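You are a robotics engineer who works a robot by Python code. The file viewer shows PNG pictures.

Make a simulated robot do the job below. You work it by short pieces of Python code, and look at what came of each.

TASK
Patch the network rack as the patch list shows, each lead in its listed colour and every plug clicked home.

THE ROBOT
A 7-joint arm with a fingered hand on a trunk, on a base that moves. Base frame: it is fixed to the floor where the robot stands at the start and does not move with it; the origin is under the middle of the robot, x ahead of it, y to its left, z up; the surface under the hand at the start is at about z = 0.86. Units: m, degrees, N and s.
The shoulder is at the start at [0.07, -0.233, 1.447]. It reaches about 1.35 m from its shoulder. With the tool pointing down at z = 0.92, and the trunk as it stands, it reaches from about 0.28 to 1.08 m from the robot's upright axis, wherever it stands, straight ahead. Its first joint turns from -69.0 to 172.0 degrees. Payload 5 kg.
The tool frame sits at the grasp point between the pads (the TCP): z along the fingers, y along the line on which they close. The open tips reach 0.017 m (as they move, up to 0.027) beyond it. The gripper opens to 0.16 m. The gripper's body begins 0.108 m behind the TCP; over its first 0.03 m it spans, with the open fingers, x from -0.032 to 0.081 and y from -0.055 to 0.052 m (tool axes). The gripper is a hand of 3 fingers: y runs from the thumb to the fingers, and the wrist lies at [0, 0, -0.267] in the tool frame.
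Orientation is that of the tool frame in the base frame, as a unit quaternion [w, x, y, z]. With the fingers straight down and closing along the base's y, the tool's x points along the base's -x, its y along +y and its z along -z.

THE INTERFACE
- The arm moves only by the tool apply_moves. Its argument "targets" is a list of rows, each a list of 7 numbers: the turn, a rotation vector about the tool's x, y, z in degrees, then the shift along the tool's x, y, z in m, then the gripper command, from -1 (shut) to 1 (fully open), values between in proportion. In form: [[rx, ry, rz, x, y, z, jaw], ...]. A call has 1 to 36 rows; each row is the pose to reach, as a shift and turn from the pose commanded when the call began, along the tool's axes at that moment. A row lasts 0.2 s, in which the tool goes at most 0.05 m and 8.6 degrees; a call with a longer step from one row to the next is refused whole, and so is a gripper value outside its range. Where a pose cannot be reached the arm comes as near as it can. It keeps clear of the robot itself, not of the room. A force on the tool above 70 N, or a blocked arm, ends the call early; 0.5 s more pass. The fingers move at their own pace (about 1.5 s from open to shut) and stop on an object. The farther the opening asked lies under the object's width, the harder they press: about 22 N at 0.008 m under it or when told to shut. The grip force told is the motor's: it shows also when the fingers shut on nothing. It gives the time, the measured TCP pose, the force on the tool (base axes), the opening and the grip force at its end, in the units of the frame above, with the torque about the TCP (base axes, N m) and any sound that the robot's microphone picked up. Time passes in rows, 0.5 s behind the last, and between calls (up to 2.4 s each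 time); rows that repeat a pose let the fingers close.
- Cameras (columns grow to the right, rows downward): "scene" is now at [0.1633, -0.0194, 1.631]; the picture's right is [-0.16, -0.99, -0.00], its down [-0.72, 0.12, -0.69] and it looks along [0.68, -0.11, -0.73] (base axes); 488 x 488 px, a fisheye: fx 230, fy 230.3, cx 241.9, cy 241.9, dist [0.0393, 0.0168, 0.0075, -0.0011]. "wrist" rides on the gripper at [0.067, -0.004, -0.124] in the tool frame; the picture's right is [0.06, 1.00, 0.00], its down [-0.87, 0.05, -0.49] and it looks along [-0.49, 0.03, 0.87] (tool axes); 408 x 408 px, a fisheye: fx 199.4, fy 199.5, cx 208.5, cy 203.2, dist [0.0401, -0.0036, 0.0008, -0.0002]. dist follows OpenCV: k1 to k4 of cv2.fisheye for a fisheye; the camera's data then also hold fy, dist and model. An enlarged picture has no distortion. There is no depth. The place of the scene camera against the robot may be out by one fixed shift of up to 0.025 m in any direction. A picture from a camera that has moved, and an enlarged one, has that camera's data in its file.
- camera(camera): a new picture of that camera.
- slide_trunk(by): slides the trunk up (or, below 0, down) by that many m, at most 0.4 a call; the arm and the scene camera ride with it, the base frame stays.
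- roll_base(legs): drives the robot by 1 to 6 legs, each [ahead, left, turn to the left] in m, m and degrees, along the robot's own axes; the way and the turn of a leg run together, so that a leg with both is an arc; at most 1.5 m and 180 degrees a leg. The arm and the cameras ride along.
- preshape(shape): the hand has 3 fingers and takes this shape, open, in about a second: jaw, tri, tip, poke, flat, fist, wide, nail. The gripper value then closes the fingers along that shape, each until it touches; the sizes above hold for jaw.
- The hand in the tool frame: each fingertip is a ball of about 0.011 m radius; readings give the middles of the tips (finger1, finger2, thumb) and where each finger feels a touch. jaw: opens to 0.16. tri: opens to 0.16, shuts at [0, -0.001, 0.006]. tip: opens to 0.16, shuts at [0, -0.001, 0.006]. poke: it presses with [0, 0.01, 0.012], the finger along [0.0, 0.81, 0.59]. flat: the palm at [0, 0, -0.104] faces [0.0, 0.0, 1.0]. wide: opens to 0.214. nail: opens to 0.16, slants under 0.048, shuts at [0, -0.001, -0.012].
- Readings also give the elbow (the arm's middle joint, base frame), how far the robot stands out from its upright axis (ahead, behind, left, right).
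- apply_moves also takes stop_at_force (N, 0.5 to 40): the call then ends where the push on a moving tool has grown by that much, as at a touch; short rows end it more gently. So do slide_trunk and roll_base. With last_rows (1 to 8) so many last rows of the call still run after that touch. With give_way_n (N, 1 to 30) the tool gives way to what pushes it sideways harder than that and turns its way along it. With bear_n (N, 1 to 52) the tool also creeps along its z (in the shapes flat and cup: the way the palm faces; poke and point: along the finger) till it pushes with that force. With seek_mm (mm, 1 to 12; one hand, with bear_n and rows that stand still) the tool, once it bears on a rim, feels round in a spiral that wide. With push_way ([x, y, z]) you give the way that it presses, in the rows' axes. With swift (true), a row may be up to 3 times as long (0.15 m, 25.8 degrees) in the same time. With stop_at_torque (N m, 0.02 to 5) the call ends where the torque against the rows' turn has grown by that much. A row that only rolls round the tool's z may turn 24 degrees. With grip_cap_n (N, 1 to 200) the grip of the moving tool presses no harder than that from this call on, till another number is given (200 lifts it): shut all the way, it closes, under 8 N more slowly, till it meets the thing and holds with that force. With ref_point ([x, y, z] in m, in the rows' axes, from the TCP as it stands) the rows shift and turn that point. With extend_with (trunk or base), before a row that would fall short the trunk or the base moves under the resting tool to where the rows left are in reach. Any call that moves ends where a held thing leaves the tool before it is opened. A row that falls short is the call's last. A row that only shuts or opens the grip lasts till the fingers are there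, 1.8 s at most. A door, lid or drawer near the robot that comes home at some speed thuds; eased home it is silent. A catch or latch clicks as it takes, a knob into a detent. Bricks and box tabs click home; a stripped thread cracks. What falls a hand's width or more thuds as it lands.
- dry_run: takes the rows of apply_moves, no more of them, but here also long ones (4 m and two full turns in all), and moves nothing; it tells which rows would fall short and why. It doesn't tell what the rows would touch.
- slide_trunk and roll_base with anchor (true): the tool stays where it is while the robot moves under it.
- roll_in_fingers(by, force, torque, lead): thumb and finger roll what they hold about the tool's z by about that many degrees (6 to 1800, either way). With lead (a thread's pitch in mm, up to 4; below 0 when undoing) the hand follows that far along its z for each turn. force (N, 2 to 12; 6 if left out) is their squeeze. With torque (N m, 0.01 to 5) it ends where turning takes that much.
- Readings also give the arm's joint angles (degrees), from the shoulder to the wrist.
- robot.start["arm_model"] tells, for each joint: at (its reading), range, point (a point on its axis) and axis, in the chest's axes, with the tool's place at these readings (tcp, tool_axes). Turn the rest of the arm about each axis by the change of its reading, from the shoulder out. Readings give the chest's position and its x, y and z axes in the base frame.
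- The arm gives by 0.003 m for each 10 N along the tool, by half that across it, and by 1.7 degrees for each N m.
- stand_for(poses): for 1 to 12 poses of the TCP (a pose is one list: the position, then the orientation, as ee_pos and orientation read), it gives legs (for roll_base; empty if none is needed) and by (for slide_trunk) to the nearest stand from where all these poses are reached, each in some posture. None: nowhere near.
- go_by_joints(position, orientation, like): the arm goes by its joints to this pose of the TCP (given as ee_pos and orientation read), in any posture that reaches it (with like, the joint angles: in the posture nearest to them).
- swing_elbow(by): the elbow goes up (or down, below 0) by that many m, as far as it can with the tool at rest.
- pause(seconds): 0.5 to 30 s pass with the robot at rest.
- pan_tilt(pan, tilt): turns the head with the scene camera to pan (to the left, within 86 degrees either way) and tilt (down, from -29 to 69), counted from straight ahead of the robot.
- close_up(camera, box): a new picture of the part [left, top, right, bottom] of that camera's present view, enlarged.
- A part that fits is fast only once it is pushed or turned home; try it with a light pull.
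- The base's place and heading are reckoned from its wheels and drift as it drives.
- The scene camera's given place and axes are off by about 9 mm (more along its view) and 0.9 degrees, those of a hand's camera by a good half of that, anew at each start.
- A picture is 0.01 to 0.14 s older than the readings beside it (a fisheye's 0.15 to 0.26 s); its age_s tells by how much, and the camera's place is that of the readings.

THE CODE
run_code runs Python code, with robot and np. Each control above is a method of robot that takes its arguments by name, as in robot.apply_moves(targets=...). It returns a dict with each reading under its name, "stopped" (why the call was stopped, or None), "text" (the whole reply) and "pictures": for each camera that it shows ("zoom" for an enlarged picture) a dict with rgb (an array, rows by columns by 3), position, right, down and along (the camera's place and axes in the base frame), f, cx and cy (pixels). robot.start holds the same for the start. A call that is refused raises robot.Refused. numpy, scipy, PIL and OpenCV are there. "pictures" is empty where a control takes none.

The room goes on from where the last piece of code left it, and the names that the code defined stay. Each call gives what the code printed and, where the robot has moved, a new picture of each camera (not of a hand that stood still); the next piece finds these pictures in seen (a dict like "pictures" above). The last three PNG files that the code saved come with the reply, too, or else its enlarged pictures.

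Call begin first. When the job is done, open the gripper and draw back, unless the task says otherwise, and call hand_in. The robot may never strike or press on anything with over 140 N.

Request:
begin()

```text
The code runs in /workdir/runs/start0.
clock: 0.0
ee_pos: [0.735, 0.1613, 1.0818]
orientation: [0.0, 0.0, 1.0, 0.001]
force: [-1.0, 0.8, 0.3]
moment: [0.02, -0.01, -0.01]
finger_gap: 0.1596
gripper_force: 0.1
shape: jaw
fingertips: [[0.015, 0.0903, 0.0072], [-0.0145, 0.0897, 0.0067], [-0.0008, -0.0912, 0.0051]]
joint angles: [111.3, 0.6, -120.0, 92.9, -59.3, 19.6, 92.0]
elbow: [0.5984, -0.2059, 1.635]
trunk travel left (down, up): [-0.837, 0.103]
robot x, y, heading: [0.0008, -0.0023, -0.1]
stands out: [0.785, 0.28, 0.28, 0.318]
chest position: [0.0076, -0.0028, 1.447]
chest axes: [[1.0, 0.0, -0.0051], [0.0, 1.0, 0.0012], [0.0051, -0.0012, 1.0]]
head pan, tilt: [-9.4, 46.2]
at 0 s; pictures: scene, wrist
```

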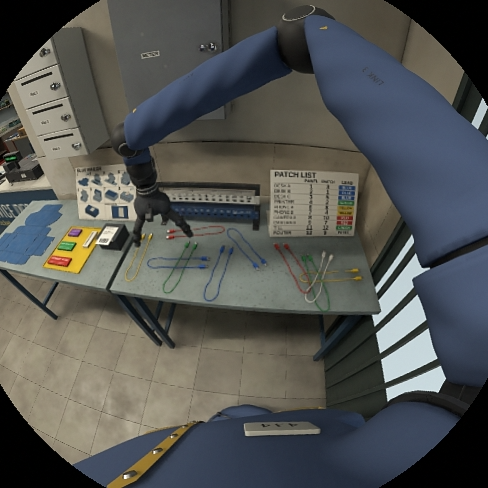

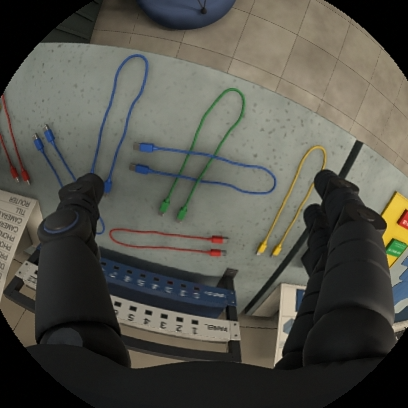

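```python
import time
from PIL import Image
print(robot.start.keys())
print(robot.start['arm_model'])
for k,v in robot.start['pictures'].items():
    print(k,{a:b for a,b in v.items() if a!='rgb'})
r=robot.close_up(camera='scene',box=[265,160,365,245]); Image.fromarray(r['pictures']['zoom']['rgb']).save('a.png')
print(r['text'])
r=robot.close_up(camera='scene',box=[155,165,270,245]); Image.fromarray(r['pictures']['zoom']['rgb']).save('b.png')
r=robot.close_up(camera='scene',box=[260,225,380,325]); Image.fromarray(r['pictures']['zoom']['rgb']).save('c.png')
```

```text
dict_keys(['stopped', 'text', 'clock', 'ee_pos', 'orientation', 'force', 'moment', 'finger_gap', 'gripper_force', 'shape', 'fingertips', 'joint angles', 'elbow', 'trunk travel left (down, up)', 'robot x, y, heading', 'stands out', 'chest position', 'chest axes', 'head pan, tilt', 'pictures', 'arm_model'])
{'at': [111.28, 0.56, -120.04, 92.86, -59.3, 19.61, 92.03], 'range': [[-66.0, 170.0], [-23.0, 147.0], [-147.0, 147.0], [2.0, 144.0], [-84.0, 84.0], [-115.0, 115.0], [-172.0, 172.0]], 'point': [[0.0626, -0.1436, 0.001], [0.0626, -0.2315, 0.0011], [0.2193, -0.2331, 0.0631], [0.5921, -0.2042, 0.1902], [0.6891, 0.1638, -0.001], [0.7215, 0.1648, -0.0895], [0.722, 0.1647, -0.1445]], 'axis': [[0.0, -1.0, 0.0012], [0.3677, -0.0011, -0.93], [0.9299, -0.0094, 0.3677], [-0.3137, 0.5015, 0.8063], [0.9383, 0.0339, 0.344], [-0.0353, 0.9994, -0.0021], [0.0091, -0.0018, -1.0]], 'slides': [False, False, False, False, False, False, False], 'tcp': [0.7239, 0.1643, -0.3562], 'tool_axes': [[-1.0, 0.0, -0.0091], [0.0001, 1.0, -0.0018], [0.0091, -0.0018, -1.0]]}
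scene {'position': array([ 0.1633, -0.0194,  1.631 ]), 'right': array([-1.640e-01, -9.865e-01, -3.000e-04]), 'down': array([-0.7153,  0.1192, -0.6885]), 'along': array([ 0.6793, -0.1127, -0.7252]), 'f': 230.0, 'cx': 241.9, 'cy': 241.9, 'fy': 230.3, 'dist': array([ 0.0393,  0.0168,  0.0075, -0.0011]), 'model': 'fisheye', 'age_s': 0.186}
wrist {'position': array([0.6669, 0.1582, 1.207 ]), 'right': array([-6.200e-02,  9.981e-01, -4.000e-04]), 'down': array([0.8694, 0.0542, 0.4912]), 'along': array([ 0.4902,  0.0302, -0.871 ]), 'f': 199.4, 'cx': 208.5, 'cy': 203.2, 'fy': 199.5, 'dist': array([ 0.0401, -0.0036,  0.0008, -0.0002]), 'model': 'fisheye', 'age_s': 0.159}
4.18 times; it has an f, cx and cy of its own
at 0 s; pictures: a.png, b.png, c.png
```

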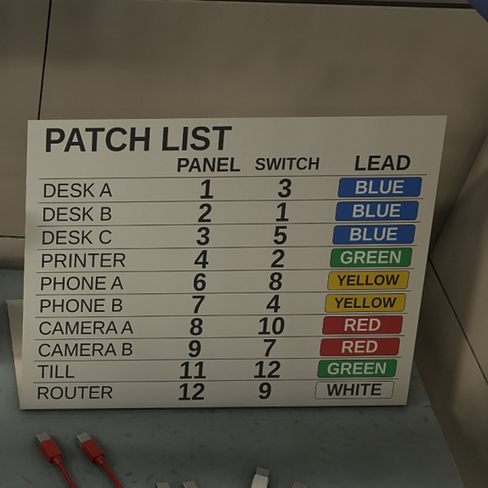

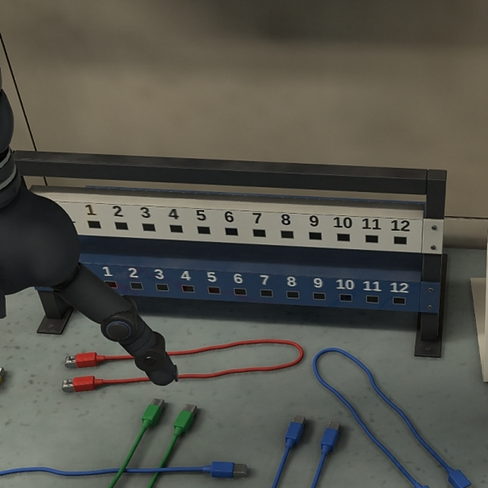

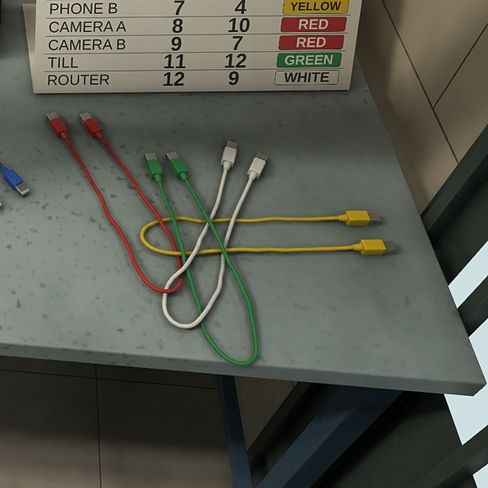

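```python
def zoom(cam,box,name):
    r=robot.close_up(camera=cam,box=[int(b) for b in box]); p=r['pictures']['zoom']; Image.fromarray(p['rgb']).save(name); return p
z1=zoom('scene',[115,215,280,315],'a.png')
z2=zoom('wrist',[120,130,200,230],'b.png')
z3=zoom('wrist',[100,220,250,360],'c.png')
print({a:b for a,b in z2.items() if a!='rgb'}, z2['rgb'].shape)
```

```text
{'position': array([0.6669, 0.1582, 1.207 ]), 'right': array([-6.200e-02,  9.981e-01, -4.000e-04]), 'down': array([0.8694, 0.0542, 0.4912]), 'along': array([ 0.4902,  0.0302, -0.871 ]), 'f': 741.8, 'cx': 402.4, 'cy': 301.6, 'age_s': 0.159} (408, 408, 3)
at 0 s; pictures: a.png, b.png, c.png
```

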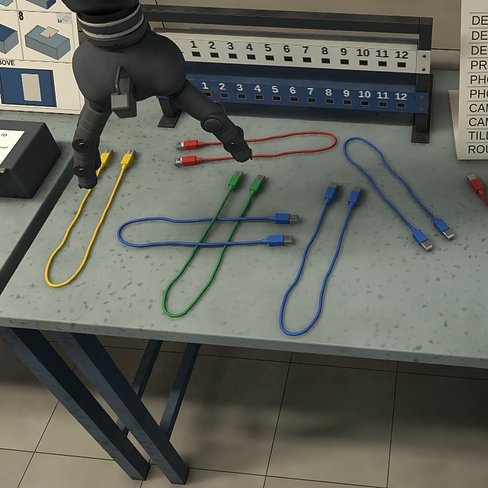

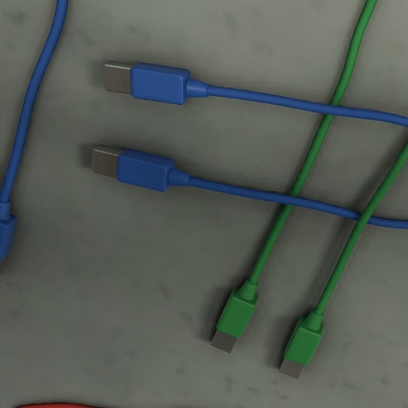

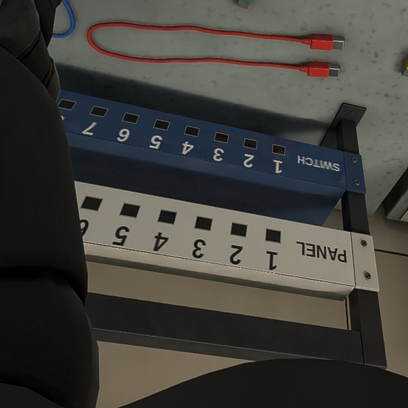

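```python
src = r'''
import numpy as np, cv2, time, pickle
from PIL import Image, ImageDraw
from scipy.spatial.transform import Rotation as Rot
from scipy.optimize import least_squares
np.set_printoptions(precision=4, suppress=True, linewidth=160)
def q2R(q): return Rot.from_quat([q[1],q[2],q[3],q[0]]).as_matrix()
def R2q(R):
    q=Rot.from_matrix(R).as_quat(); return [q[3],q[0],q[1],q[2]]
def camR(p):
    M=np.array([p['right'],p['down'],p['along']],float).T
    U,S,Vt=np.linalg.svd(M); return U@Vt
def ray_c(p,uv):
    u,v=uv
    x=(u-p['cx'])/p['f']; y=(v-p['cy'])/p.get('fy',p['f'])
    if p.get('model')=='fisheye':
        td=np.hypot(x,y); k=p['dist']; t=td
        for i in range(12):
            f=t*(1+k[0]*t**2+k[1]*t**4+k[2]*t**6+k[3]*t**8)-td
            d=1+3*k[0]*t**2+5*k[1]*t**4+7*k[2]*t**6+9*k[3]*t**8
            t-=f/d
        s=np.sin(t)/max(td,1e-9)
        return np.array([x*s,y*s,np.cos(t)])
    d=np.array([x,y,1.]); return d/np.linalg.norm(d)
def ray(p,uv): return np.array(p['position'],float), camR(p)@ray_c(p,uv)
def proj_c(p,c):
    c=np.atleast_2d(c)
    if p.get('model')=='fisheye':
        r=np.hypot(c[:,0],c[:,1]); t=np.arctan2(r,c[:,2]); k=p['dist']
        td=t*(1+k[0]*t**2+k[1]*t**4+k[2]*t**6+k[3]*t**8); s=td/np.maximum(r,1e-12)
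        return np.stack([p['cx']+p['f']*c[:,0]*s,p['cy']+p['fy']*c[:,1]*s],1)
    return np.stack([p['cx']+p['f']*c[:,0]/c[:,2],p['cy']+p.get('fy',p['f'])*c[:,1]/c[:,2]],1)
def proj(p,X):
    X=np.asarray(X,float); c=(np.atleast_2d(X)-p['position'])@camR(p); o=proj_c(p,c)
    return o[0] if X.ndim==1 else o
def onz(p,uv,z):
    o,d=ray(p,uv); return o+d*(z-o[2])/d[2]
def onplane(p,uv,P,n):
    o,d=ray(p,uv); return o+d*np.dot(np.array(P)-o,n)/np.dot(d,n)
def tri(obs):
    A=np.zeros((3,3)); b=np.zeros(3); rs=[ray(p,uv) for p,uv in obs]
    for o,d in rs:
        M=np.eye(3)-np.outer(d,d); A+=M; b+=M@o
    X=np.linalg.solve(A,b)
    return X,[float(np.linalg.norm(np.cross(X-o,d))) for o,d in rs]
def zoom(cam,box,name=None):
    r=robot.close_up(camera=cam,box=[int(round(b)) for b in box]); p=r['pictures']['zoom']
    if name: Image.fromarray(p['rgb']).save(name)
    return p
'''
open('h1.py','w').write(src); exec(src)
zb=zoom('scene',[155,165,270,245]); zs=z1
for n,a,b in [('P1',(93,224),(273,236)),('P5',(202,231),(130,210)),('S1',(108,285),(279,149)),('S7',(266,293),(99,112))]:
    print(n,tri([(zb,a),(z3,b)]))
for n,a,b in [('blue tip',(294,241),(105,77)),('blue tip2',(300,219),(93,159)),('green',(241,172),(220,349))]:
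    print(n,tri([(z1,a),(z2,b)]))
print(onz(z2,(105,77),0.865),onz(z2,(133,79),0.865),onz(z2,(186,86),0.865),onz(z2,(208,90),0.865))
print(onz(z2,(160,64),0.865),onz(z2,(156,102),0.865))
```

```text
P1 (array([1.0959, 0.1567, 0.9941]), [0.0034089192848472346, 0.0034089192848470776])
P5 (array([1.0366, 0.0299, 1.0088]), [0.004819939091641366, 0.004819939091641367])
S1 (array([1.0787, 0.1565, 0.9124]), [0.005298535014828482, 0.005298535014828033])
S7 (array([ 1.0178, -0.0327,  0.9229]), [0.005745725905205522, 0.0057457259052056744])
blue tip (array([0.7543, 0.025 , 0.8661]), [0.0046662072707782925, 0.004666207270778153])
blue tip2 (array([0.7948, 0.0131, 0.8663]), [0.006120169497399115, 0.0061201694973991826])
green (array([0.8449, 0.0906, 0.9426]), [0.0013264880187079924, 0.001326488018708107])
[0.7514 0.0286 0.865 ] [0.7515 0.0411 0.865 ] [0.7532 0.0648 0.865 ] [0.7543 0.0747 0.865 ]
[0.7441 0.054  0.865 ] [0.7613 0.0505 0.865 ]
at 0 s; pictures: 008_zoom.png
```

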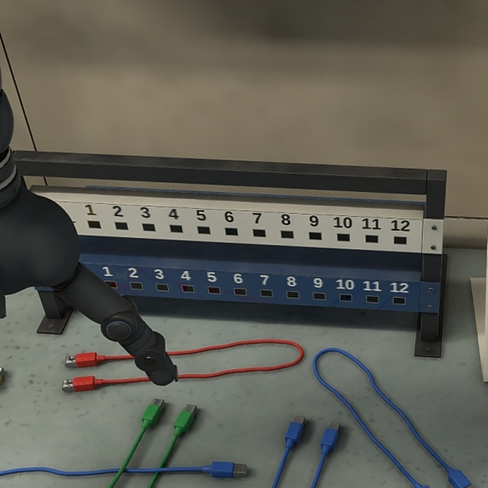

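```python
src = r'''
class S: pass
def upd(r):
    S.r=r; S.p=np.array(r['ee_pos'],float); S.R=q2R(r['orientation']); return r
def resync():
    S.cp=S.p.copy(); S.cR=S.R.copy()
def Rtool(pitch,yaw=0,roll=0,flip=False):
    # pitch: lean of the fingers from straight down toward heading yaw
    R0=np.array([[-1,0,0],[0,1,0],[0,0,-1.]]).T
    if flip: R0=R0@Rot.from_euler('z',180,degrees=True).as_matrix()
    return Rot.from_euler('z',yaw,degrees=True).as_matrix()@Rot.from_euler('x',roll,degrees=True).as_matrix()@Rot.from_euler('y',-pitch,degrees=True).as_matrix()@R0
def mkrows(way,jaw,step=0.04,ang=7.5):
    rows=[]; p0,R0=S.cp,S.cR; poses=[]
    for w in way:
        p1=np.array(w[0],float); R1=w[1] if len(w)>1 and w[1] is not None else R0
        j=w[2] if len(w)>2 else jaw
        rv=Rot.from_matrix(R0.T@R1).as_rotvec()
        n=int(max(1,np.ceil(np.linalg.norm(p1-p0)/step-1e-6),np.ceil(np.degrees(np.linalg.norm(rv))/ang-1e-6)))
        for i in range(1,n+1):
            t=i/n; p=p0+(p1-p0)*t; R=R0@Rot.from_rotvec(rv*t).as_matrix()
            poses.append((p,R,j))
        p0,R0=p1,R1
    return poses
def torows(poses):
    return [list(np.degrees(Rot.from_matrix(S.cR.T@R).as_rotvec()))+list(S.cR.T@(p-S.cp))+[float(j)] for p,R,j in poses]
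def brief(r):
    return 'p=%s F=%s M=%s gap=%.4f g=%.1f stop=%s'%(np.array(r['ee_pos']),np.array(r['force']),np.array(r['moment']),r['finger_gap'],r['gripper_force'],r['stopped'])
def extra(r):
    ks=('clock','ee_pos','orientation','force:','moment','finger_gap','gripper_force','shape','fingertips','joint angles','elbow','trunk travel','robot x','stands out','chest ','head pan')
    return [l for l in r['text'].split('\n') if l.strip() and not l.startswith(ks)]
def path(way,jaw=None,step=0.04,ang=7.5,hold=0,quiet=False,**kw):
    if jaw is None: jaw=S.jaw
    poses=mkrows(way,jaw,step,ang); poses+= [poses[-1]]*hold
    while poses:
        n=36 if len(poses)<=36 else 24
        ch=poses[:n]; poses=poses[n:]
        r=upd(robot.apply_moves(targets=torows(ch),**kw))
        S.jaw=ch[-1][2]
        if r['stopped'] or any(k in kw for k in ('bear_n','give_way_n','seek_mm')):
            resync(); 
            if r['stopped']: break
        else:
            S.cp,S.cR=ch[-1][0].copy(),ch[-1][1].copy()
    if not quiet or r['stopped']: print(brief(r),extra(r))
    return r
def go(p=None,R=None,jaw=None,**kw):
    return path([(S.cp if p is None else p,R)],jaw=jaw,**kw)
def dry(way,jaw=None):
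    poses=mkrows(way,S.jaw if jaw is None else jaw,0.1,15)
    return robot.dry_run(targets=torows(poses[:36]))['text']
def snap(cam='wrist',name=None):
    r=robot.camera(camera=cam); p=r['pictures'][cam]
    if name: Image.fromarray(p['rgb']).save(name)
    return p
def pzoom(cam,X,half,name=None,p=None):
    if p is None: p=snap(cam)
    u,v=proj(p,np.array(X,float)); W=p['rgb'].shape[1]
    l=min(max(u-half,0),W-2*half); t=min(max(v-half,0),W-2*half)
    z=zoom(cam,[l,t,l+2*half,t+2*half],name); z['tp']=S.p.copy(); z['tR']=S.R.copy(); return z
def show(ims,name,scale=1,cols=None):
    ims=[(i['rgb'] if isinstance(i,dict) else np.array(i)) for i in ims]
    ims=[cv2.resize(i,None,fx=scale,fy=scale,interpolation=cv2.INTER_CUBIC) for i in ims]
    h=max(i.shape[0] for i in ims); w=max(i.shape[1] for i in ims); cols=cols or len(ims); rows=-(-len(ims)//cols)
    o=np.zeros((h*rows,w*cols,3),np.uint8)
    for k,i in enumerate(ims): o[(k//cols)*h:(k//cols)*h+i.shape[0],(k%cols)*w:(k%cols)*w+i.shape[1]]=i
    Image.fromarray(o).save(name)
'''
open('h2.py','w').write(src); exec(src)
upd(robot.start); resync(); S.jaw=1.0
print(dry([([0.85,0.16,1.05],Rtool(30)),([0.85,-0.16,1.05],Rtool(30))]))
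r=go([0.85,0.14,1.05],Rtool(30))
print(r['text'])
```

```text
every row is in reach
fingertips at the last pose, as now bent (base frame): [[0.839, -0.069, 1.039], [0.865, -0.069, 1.054], [0.851, -0.251, 1.049]]
p=[0.8464 0.1399 1.0502] F=[-1.1 -0.1  0.3] M=[ 0.03 -0.03  0.  ] gap=0.1597 g=0.1 stop=None ["joints allow a turn about the tool's z of: [90.0, -280.0]"]
clock: 2.1
ee_pos: [0.8464, 0.1399, 1.0502]
orientation: [0.258, 0.001, 0.966, -0.001]
force: [-1.1, -0.1, 0.3]
moment: [0.03, -0.03, 0.0]
finger_gap: 0.1597
gripper_force: 0.1
shape: jaw
fingertips: [[0.016, 0.0901, 0.0061], [-0.0144, 0.0902, 0.0062], [-0.0008, -0.0912, 0.0051]]
joint angles: [109.0, 0.4, -124.7, 96.1, -56.4, -14.6, 94.9]
elbow: [0.6064, -0.2051, 1.6067]
joints allow a turn about the tool's z of: [90.0, -280.0]
trunk travel left (down, up): [-0.837, 0.103]
robot x, y, heading: [0.0008, -0.0023, -0.1]
stands out: [0.879, 0.28, 0.28, 0.319]
chest position: [0.0079, -0.003, 1.4466]
chest axes: [[1.0, 0.0, -0.0052], [0.0, 1.0, 0.0013], [0.0052, -0.0013, 1.0]]
head pan, tilt: [-9.4, 46.2]
at 2 s; pictures: scene, wrist
```

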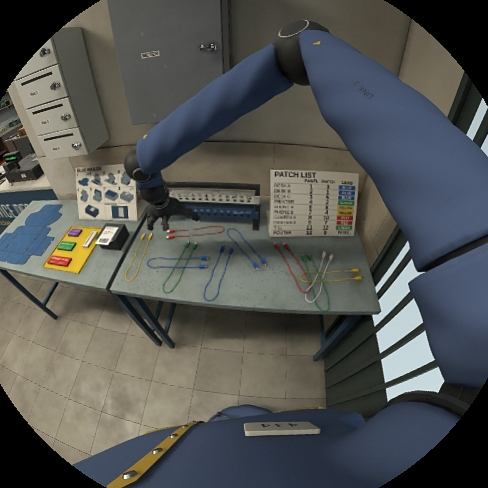

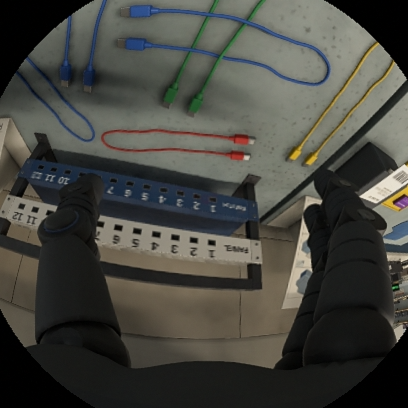

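```python
views=[]
def rackviews(tag):
    p=snap('wrist'); p['tp']=S.p.copy(); p['tR']=S.R.copy()
    zs=[pzoom('wrist',X,50,p=p) for X in ([1.04,0.10,0.96],[1.04,-0.01,0.96],[1.04,-0.12,0.96])]
    views.append(dict(tag=tag,full=p,zs=zs)); return zs
zs=rackviews('a')
r=go([0.88,0.0,1.0],Rtool(45))
zs2=rackviews('b')
show(zs+zs2,'a.png',1,3)
```

```text
p=[0.8795 0.0006 1.005 ] F=[-1.  -0.2  0.2] M=[-0.03  0.    0.03] gap=0.1597 g=0.0 stop=None ["joints allow a turn about the tool's z of: [310.0, -270.0]"]
at 4 s; pictures: scene, wrist, a.png
```

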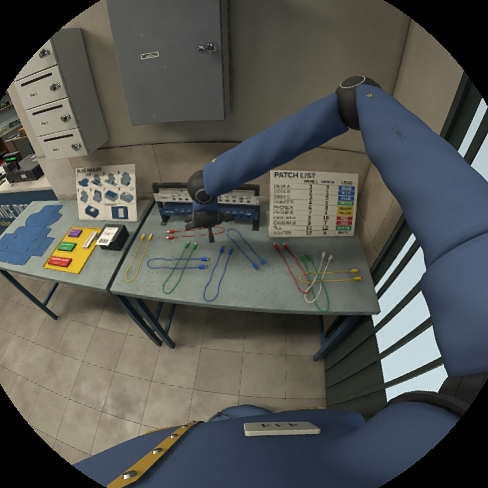

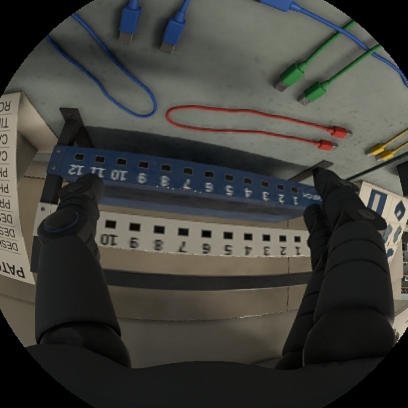

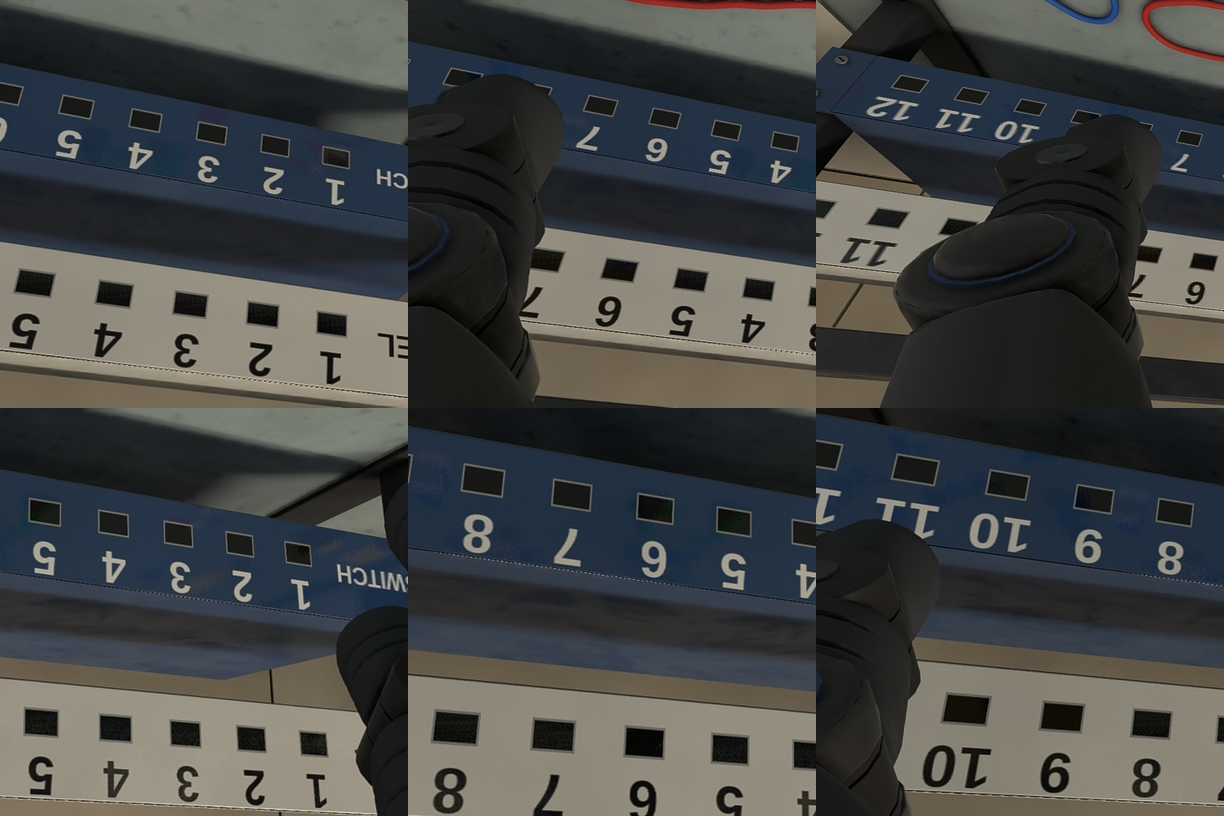

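```python
r=robot.camera(camera='wrist'); print(r['text']); print(r['pictures']['wrist']['position'], zs2[0]['position'])
r=upd(robot.pause(seconds=1)); print(r['text'])
print(S.cp, np.degrees(Rot.from_matrix(S.cR.T@S.R).as_rotvec()))
r=go(hold=3); print(r['text'])
```

```text
taken
[ 0.7436 -0.0033  1.0456] [ 0.7436 -0.0033  1.0456]
clock: 5.0
ee_pos: [0.8791, 0.0006, 1.0056]
orientation: [0.381, 0.001, 0.925, 0.001]
force: [0.6, -0.3, 0.3]
mean force: [0.05, 0.17, -0.1]
moment: [-0.03, 0.0, 0.0]
finger_gap: 0.1597
gripper_force: 0.0
shape: jaw
fingertips: [[0.016, 0.0901, 0.0061], [-0.0144, 0.0902, 0.0062], [-0.0008, -0.0912, 0.0051]]
joint angles: [100.0, 15.3, -124.8, 104.3, -53.4, -43.1, 85.3]
elbow: [0.6167, -0.3524, 1.5229]
trunk travel left (down, up): [-0.837, 0.103]
robot x, y, heading: [0.0008, -0.0023, -0.1]
stands out: [0.911, 0.28, 0.28, 0.443]
chest position: [0.0066, -0.0042, 1.4496]
chest axes: [[1.0, 0.0, -0.0051], [0.0, 1.0, 0.0023], [0.0051, -0.0023, 1.0]]
head pan, tilt: [-9.4, 46.2]
[0.88 0.   1.  ] [-0.062   0.2273  0.1497]
p=[0.8792 0.0027 1.0047] F=[ 0.1 -0.1 -0.3] M=[ 0.02  0.02 -0.01] gap=0.1597 g=0.0 stop=None ['mean force: [0.09, 0.28, 0.07]', "joints allow a turn about the tool's z of: [310.0, -270.0]"]
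clock: 6.5
ee_pos: [0.8792, 0.0027, 1.0047]
orientation: [0.381, 0.0, 0.925, 0.001]
force: [0.1, -0.1, -0.3]
mean force: [0.09, 0.28, 0.07]
moment: [0.02, 0.02, -0.01]
finger_gap: 0.1597
gripper_force: 0.0
shape: jaw
fingertips: [[0.016, 0.0901, 0.0061], [-0.0144, 0.0902, 0.0062], [-0.0008, -0.0912, 0.0051]]
joint angles: [100.0, 15.2, -124.7, 104.3, -53.6, -43.1, 85.5]
elbow: [0.614, -0.3515, 1.5242]
joints allow a turn about the tool's z of: [310.0, -270.0]
trunk travel left (down, up): [-0.837, 0.103]
robot x, y, heading: [0.0008, -0.0023, -0.1]
stands out: [0.911, 0.28, 0.28, 0.442]
chest position: [0.0066, -0.0042, 1.4496]
chest axes: [[1.0, 0.0, -0.0052], [0.0, 1.0, 0.0024], [0.0052, -0.0024, 1.0]]
head pan, tilt: [-9.4, 46.2]
at 7 s; pictures: scene, wrist
```

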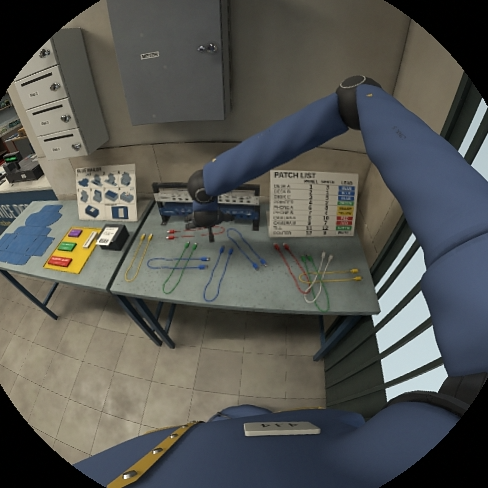

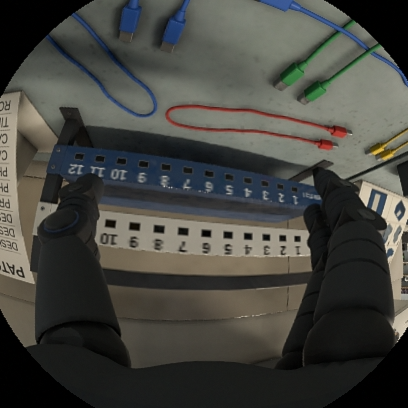

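```python
src=r'''
def err(p,R): return np.array(p)-S.p, np.degrees(Rot.from_matrix(R@S.R.T).as_rotvec())
def fine(p,R=None,tol=0.0005,atol=0.3,n=4,verbose=False,**kw):
    p=np.array(p,float); R=S.R.copy() if R is None else R
    for i in range(n):
        e,a=err(p,R)
        if verbose: print('  err mm',e*1000,'deg',a)
        if np.linalg.norm(e)<tol and np.linalg.norm(a)<atol: break
        resync(); r=go(p,R,hold=1,quiet=True,**kw)
        if r['stopped']: break
    e,a=err(p,R); print('fine',i,'err mm',np.round(e*1000,1),'deg',np.round(a,2),'F',S.r['force'])
    return S.r
def mv(p=None,R=None,**kw):
    resync(); return go(p,R,**kw)
'''
open('h3.py','w').write(src); exec(src)
fine([0.88,0,1.0],Rtool(45),verbose=True,n=5)
for d in ([0,0.001,0],[0,0.002,0],[0,0.002,0.001],[0.001,0.002,0.001],[0,0,0]):
    r=go(np.array([0.88,0,1.0])+d,hold=1,quiet=True); print(d,S.p, r['chest position'])
```

```text
err mm [ 0.8 -2.7 -4.7] deg [-0.1058 -0.2273 -0.0438]
  err mm [-1.2  0.6  1.9] deg [-0.0438  0.2838  0.1059]
  err mm [ 2.4  0.7 -1.7] deg [0.3616 0.178  0.0257]
  err mm [-0.2  2.   1.4] deg [-0.1497 -0.3332  0.062 ]
  err mm [-1.  -0.6  1. ] deg [-0.2557  0.178   0.0182]
fine 4 err mm [ 0.1 -0.6 -1.9] deg [ 0.26  0.03 -0.02] F [0.2, -0.6, -0.1]
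[0, 0.001, 0] [0.8804 0.0029 1.0009] [0.0066, -0.0042, 1.4495]
[0, 0.002, 0] [0.8795 0.0031 1.0003] [0.0066, -0.0042, 1.4496]
[0, 0.002, 0.001] [0.8793 0.0027 1.0017] [0.0065, -0.0042, 1.4496]
[0.001, 0.002, 0.001] [0.8808 0.004  1.0024] [0.0066, -0.0042, 1.4496]
[0, 0, 0] [0.8799 0.0016 1.0007] [0.0065, -0.0042, 1.4496]
at 12 s; pictures: scene, wrist
```

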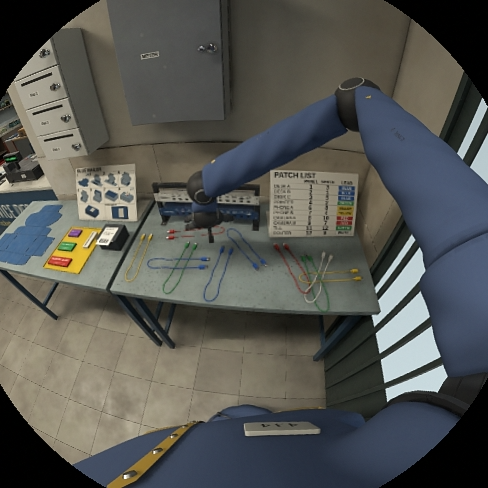

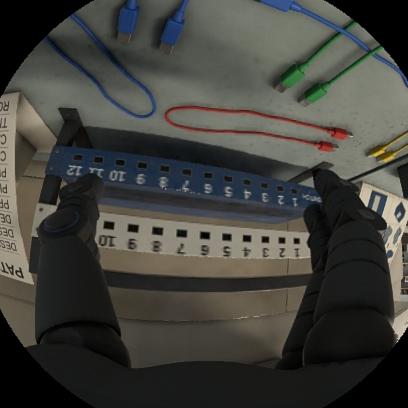

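```python
def gray(p): return cv2.cvtColor(p['rgb'],cv2.COLOR_RGB2GRAY).astype(np.float32)
ref=zoom('wrist',[150,160,250,260]); print(ref['f'])
win=cv2.createHanningWindow((408,408),cv2.CV_32F)
for d in ([0,0,0],[0,0,0],[0,0,0],[0,0,0],[0,0.001,0],[0,0.002,0],[0,0.001,0],[0,0,0],[0,0,0.001],[0,0,0.002],[0,0,0.001],[0,0,0],[0,0,0]):
    r=go(np.array([0.88,0,1.0])+d,hold=1,quiet=True)
    z=zoom('wrist',[150,160,250,260])
    sh,_=cv2.phaseCorrelate(gray(ref),gray(z),win)
    print(d,S.p,r['orientation'],z['position'],z['along'],'img shift mm',np.round(np.array(sh)/z['f']*300,2))
show([ref,z],'a.png')
```

```text
777.5
[0, 0, 0] [0.8799 0.0018 1.0007] [0.382, -0.001, 0.924, -0.001] [ 0.7435 -0.0019  1.0421] [ 0.9624  0.0279 -0.2701] img shift mm [1.16 0.26]
[0, 0, 0] [0.8799 0.0017 1.0008] [0.382, -0.001, 0.924, -0.001] [ 0.7435 -0.0019  1.0421] [ 0.9624  0.0279 -0.2701] img shift mm [1.22 0.23]
[0, 0, 0] [0.8799 0.0017 1.0008] [0.382, -0.001, 0.924, -0.001] [ 0.7435 -0.0019  1.0421] [ 0.9624  0.0278 -0.2701] img shift mm [1.24 0.25]
[0, 0, 0] [0.8799 0.0017 1.0008] [0.382, -0.001, 0.924, -0.001] [ 0.7434 -0.0019  1.0421] [ 0.9624  0.0279 -0.2701] img shift mm [1.23 0.24]
[0, 0.001, 0] [0.8803 0.0024 1.0001] [0.382, -0.001, 0.924, -0.001] [ 0.7436 -0.0013  1.0407] [ 0.9622  0.0291 -0.2706] img shift mm [0.86 0.48]
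[0, 0.002, 0] [0.8802 0.0024 1.0001] [0.382, -0.001, 0.924, -0.001] [ 0.7436 -0.0014  1.0407] [ 0.9622  0.0292 -0.2705] img shift mm [0.02 0.44]
[0, 0.001, 0] [0.8807 0.0025 0.9997] [0.382, -0.001, 0.924, -0.001] [ 0.744  -0.0013  1.0403] [ 0.9622  0.0291 -0.2706] img shift mm [-0.08  0.74]
[0, 0, 0] [0.8798 0.0014 1.0009] [0.382, -0.001, 0.924, -0.001] [ 0.7433 -0.0026  1.0416] [ 0.9621  0.0287 -0.2709] img shift mm [1.91 0.49]
[0, 0, 0.001] [0.8791 0.0016 1.0022] [0.382, -0.001, 0.924, -0.001] [ 0.7442 -0.0025  1.0425] [ 0.9623  0.0276 -0.2705] img shift mm [1.83 0.71]
[0, 0, 0.002] [0.8789 0.0012 1.0028] [0.382, -0.001, 0.924, -0.001] [ 0.7438 -0.0017  1.0433] [ 0.9624  0.0294 -0.2699] img shift mm [ 1.57 -0.68]
[0, 0, 0.001] [0.8794 0.0006 1.0022] [0.383, 0.0, 0.924, -0.002] [ 0.7432 -0.0013  1.0423] [ 0.9635  0.0304 -0.2658] img shift mm [1.29 0.8 ]
[0, 0, 0] [0.879  0.0026 1.002 ] [0.382, -0.001, 0.924, -0.002] [ 0.7434 -0.0013  1.0418] [ 0.9634  0.0301 -0.2663] img shift mm [1.25 0.62]
[0, 0, 0] [0.8789 0.0026 1.0021] [0.382, -0.001, 0.924, -0.002] [ 0.7434 -0.0012  1.0418] [ 0.9634  0.0301 -0.2662] img shift mm [0.88 1.03]
at 19 s; pictures: scene, wrist, a.png
```

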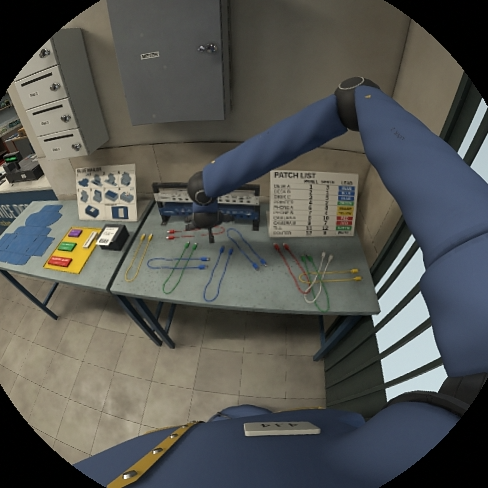

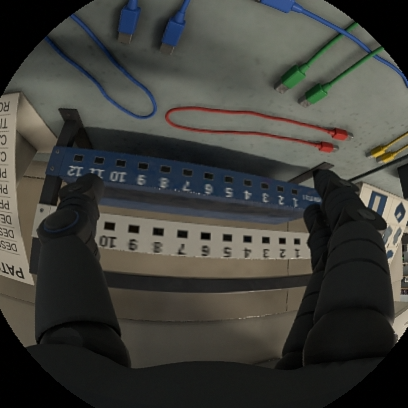

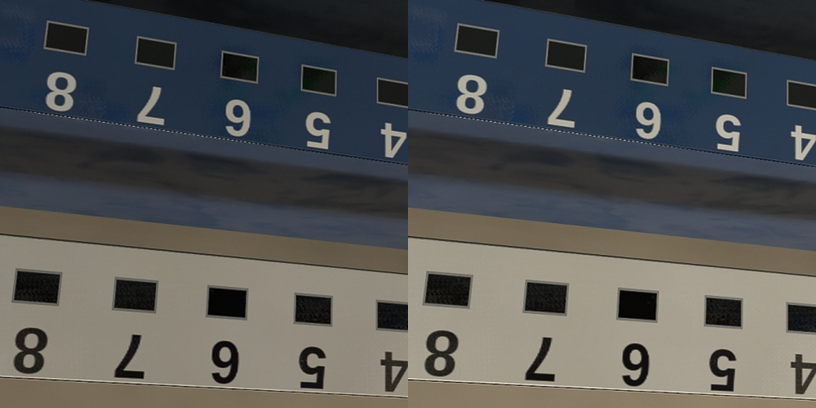

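```python
A,B=views[0]['zs'],views[1]['zs']
for n,a,b in [('S1',(A[0],(336,158)),(B[0],(297,144))),('S5',(A[0],(77,107)),(B[0],(45,103))),('P1',(A[0],(332,324)),(B[0],(313,335))),('P5',(A[0],(35,282)),(B[0],(41,314))),('S11',(A[2],(156,96)),(B[2],(99,62))),('S10',(A[2],(213,107)),(B[2],(191,77))),('P6',(A[1],(211,269)),(B[1],(237,334)))]:
    print(n,tri([a,b]))
r=mv([0.88,-0.12,1.0],Rtool(40,yaw=10),hold=2); zs=rackviews('c')
r=mv([0.90,0.10,1.0],Rtool(40,yaw=-15),hold=2); zs2=rackviews('d')
show(zs+zs2,'a.png',1,3)
```

```text
S1 (array([1.0506, 0.1564, 0.9259]), [5.6317212056064856e-05, 5.631721205589355e-05])
S5 (array([1.0187, 0.0348, 0.926 ]), [0.00022995738510779944, 0.00022995738510781853])
P1 (array([1.05  , 0.156 , 1.0128]), [0.00036315698943158316, 0.00036315698943170985])
P5 (array([1.0178, 0.0346, 1.0127]), [0.0007078609343136537, 0.000707860934313773])
S11 (array([ 0.9727, -0.1498,  0.9251]), [0.0007843423685829568, 0.000784342368583365])
S10 (array([ 0.9789, -0.1183,  0.9262]), [0.0005900511538877555, 0.0005900511538874623])
P6 (array([1.0089, 0.0044, 1.0129]), [0.0006133621833001431, 0.0006133621833002632])
p=[ 0.8816 -0.1223  0.998 ] F=[ 0.2 -0.3 -0.3] M=[ 0.01 -0.01  0.03] gap=0.1597 g=0.1 stop=None ['mean force: [-0.11, -0.06, 0.03]', "joints allow a turn about the tool's z of: [130.0, -230.0]"]
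p=[0.897  0.1007 1.0007] F=[-0.7  0.5  0.9] M=[ 0.    0.   -0.01] gap=0.1597 g=0.0 stop=None ['mean force: [0.2, -0.15, -0.29]', "joints allow a turn about the tool's z of: [70.0, -290.0]"]
at 23 s; pictures: scene, wrist, a.png
```

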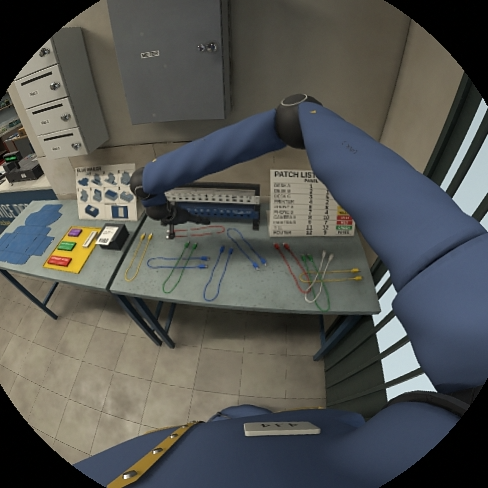

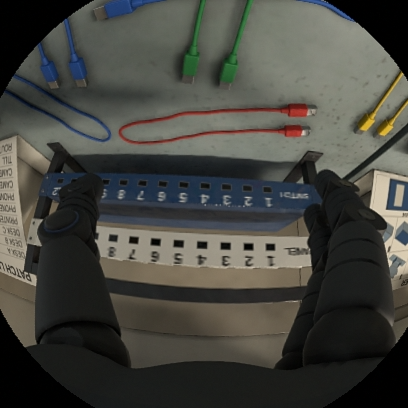

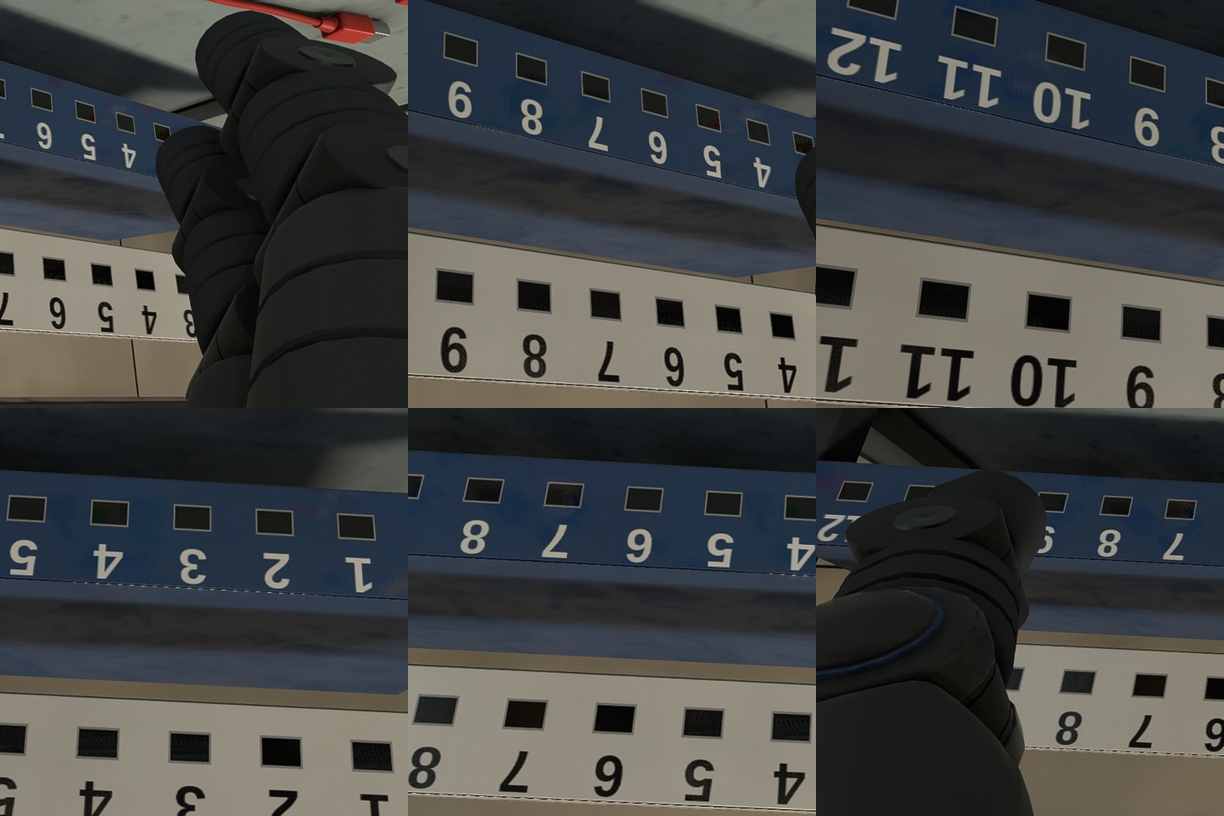

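```python
src=r'''
class RK: pass
def setrack(O,yaw,pitch,dz):
    RK.O=np.array(O,float); RK.yaw=yaw; RK.pitch=pitch; RK.dz=dz
    a=np.radians(yaw); RK.n=np.array([np.cos(a),np.sin(a),0]); RK.l=np.array([-np.sin(a),np.cos(a),0]); RK.u=np.array([0,0,1.])
    RK.R=np.array([RK.n,RK.l,RK.u]).T
def port(name):
    i=int(name[1:]); return RK.O-RK.l*RK.pitch*(i-1)+RK.u*(RK.dz if name[0]=='P' else 0)
PORTS=['S%d'%i for i in range(1,13)]+['P%d'%i for i in range(1,13)]
def rect(p,C,ex,ey,w,h,res=10):
    # picture of the plane through C; ex to the right, ey downward; w,h in mm; res px/mm
    W=int(w*res)|1; H=int(h*res)|1
    xs=(np.arange(W)-W//2)/res/1000; ys=(np.arange(H)-H//2)/res/1000
    X=np.array(C)+xs[None,:,None]*np.array(ex)+ys[:,None,None]*np.array(ey)
    uv=proj(p,X.reshape(-1,3)).reshape(H,W,2).astype(np.float32)
    n=p['rgb'].shape[0]
    ok=(uv.min(2)>=0)&(uv[...,0]<=p['rgb'].shape[1]-1)&(uv[...,1]<=n-1)
    return cv2.remap(p['rgb'],uv[...,0],uv[...,1],cv2.INTER_CUBIC),ok
'''
open('h4.py','w').write(src); exec(src)
setrack([1.0502,0.1563,0.9258],-14.5,0.0316,0.087)
ims=[]
for v in views:
    for z in v['zs']:
        for n in ['S2','S7','S10','P2','P7','P10']:
            im,ok=rect(z,port(n),-RK.l,-RK.u,30,26,7)
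            if ok.all(): ims.append(im)
show(ims,'a.png',1,6)
```

```text
at 23 s; pictures: a.png
```

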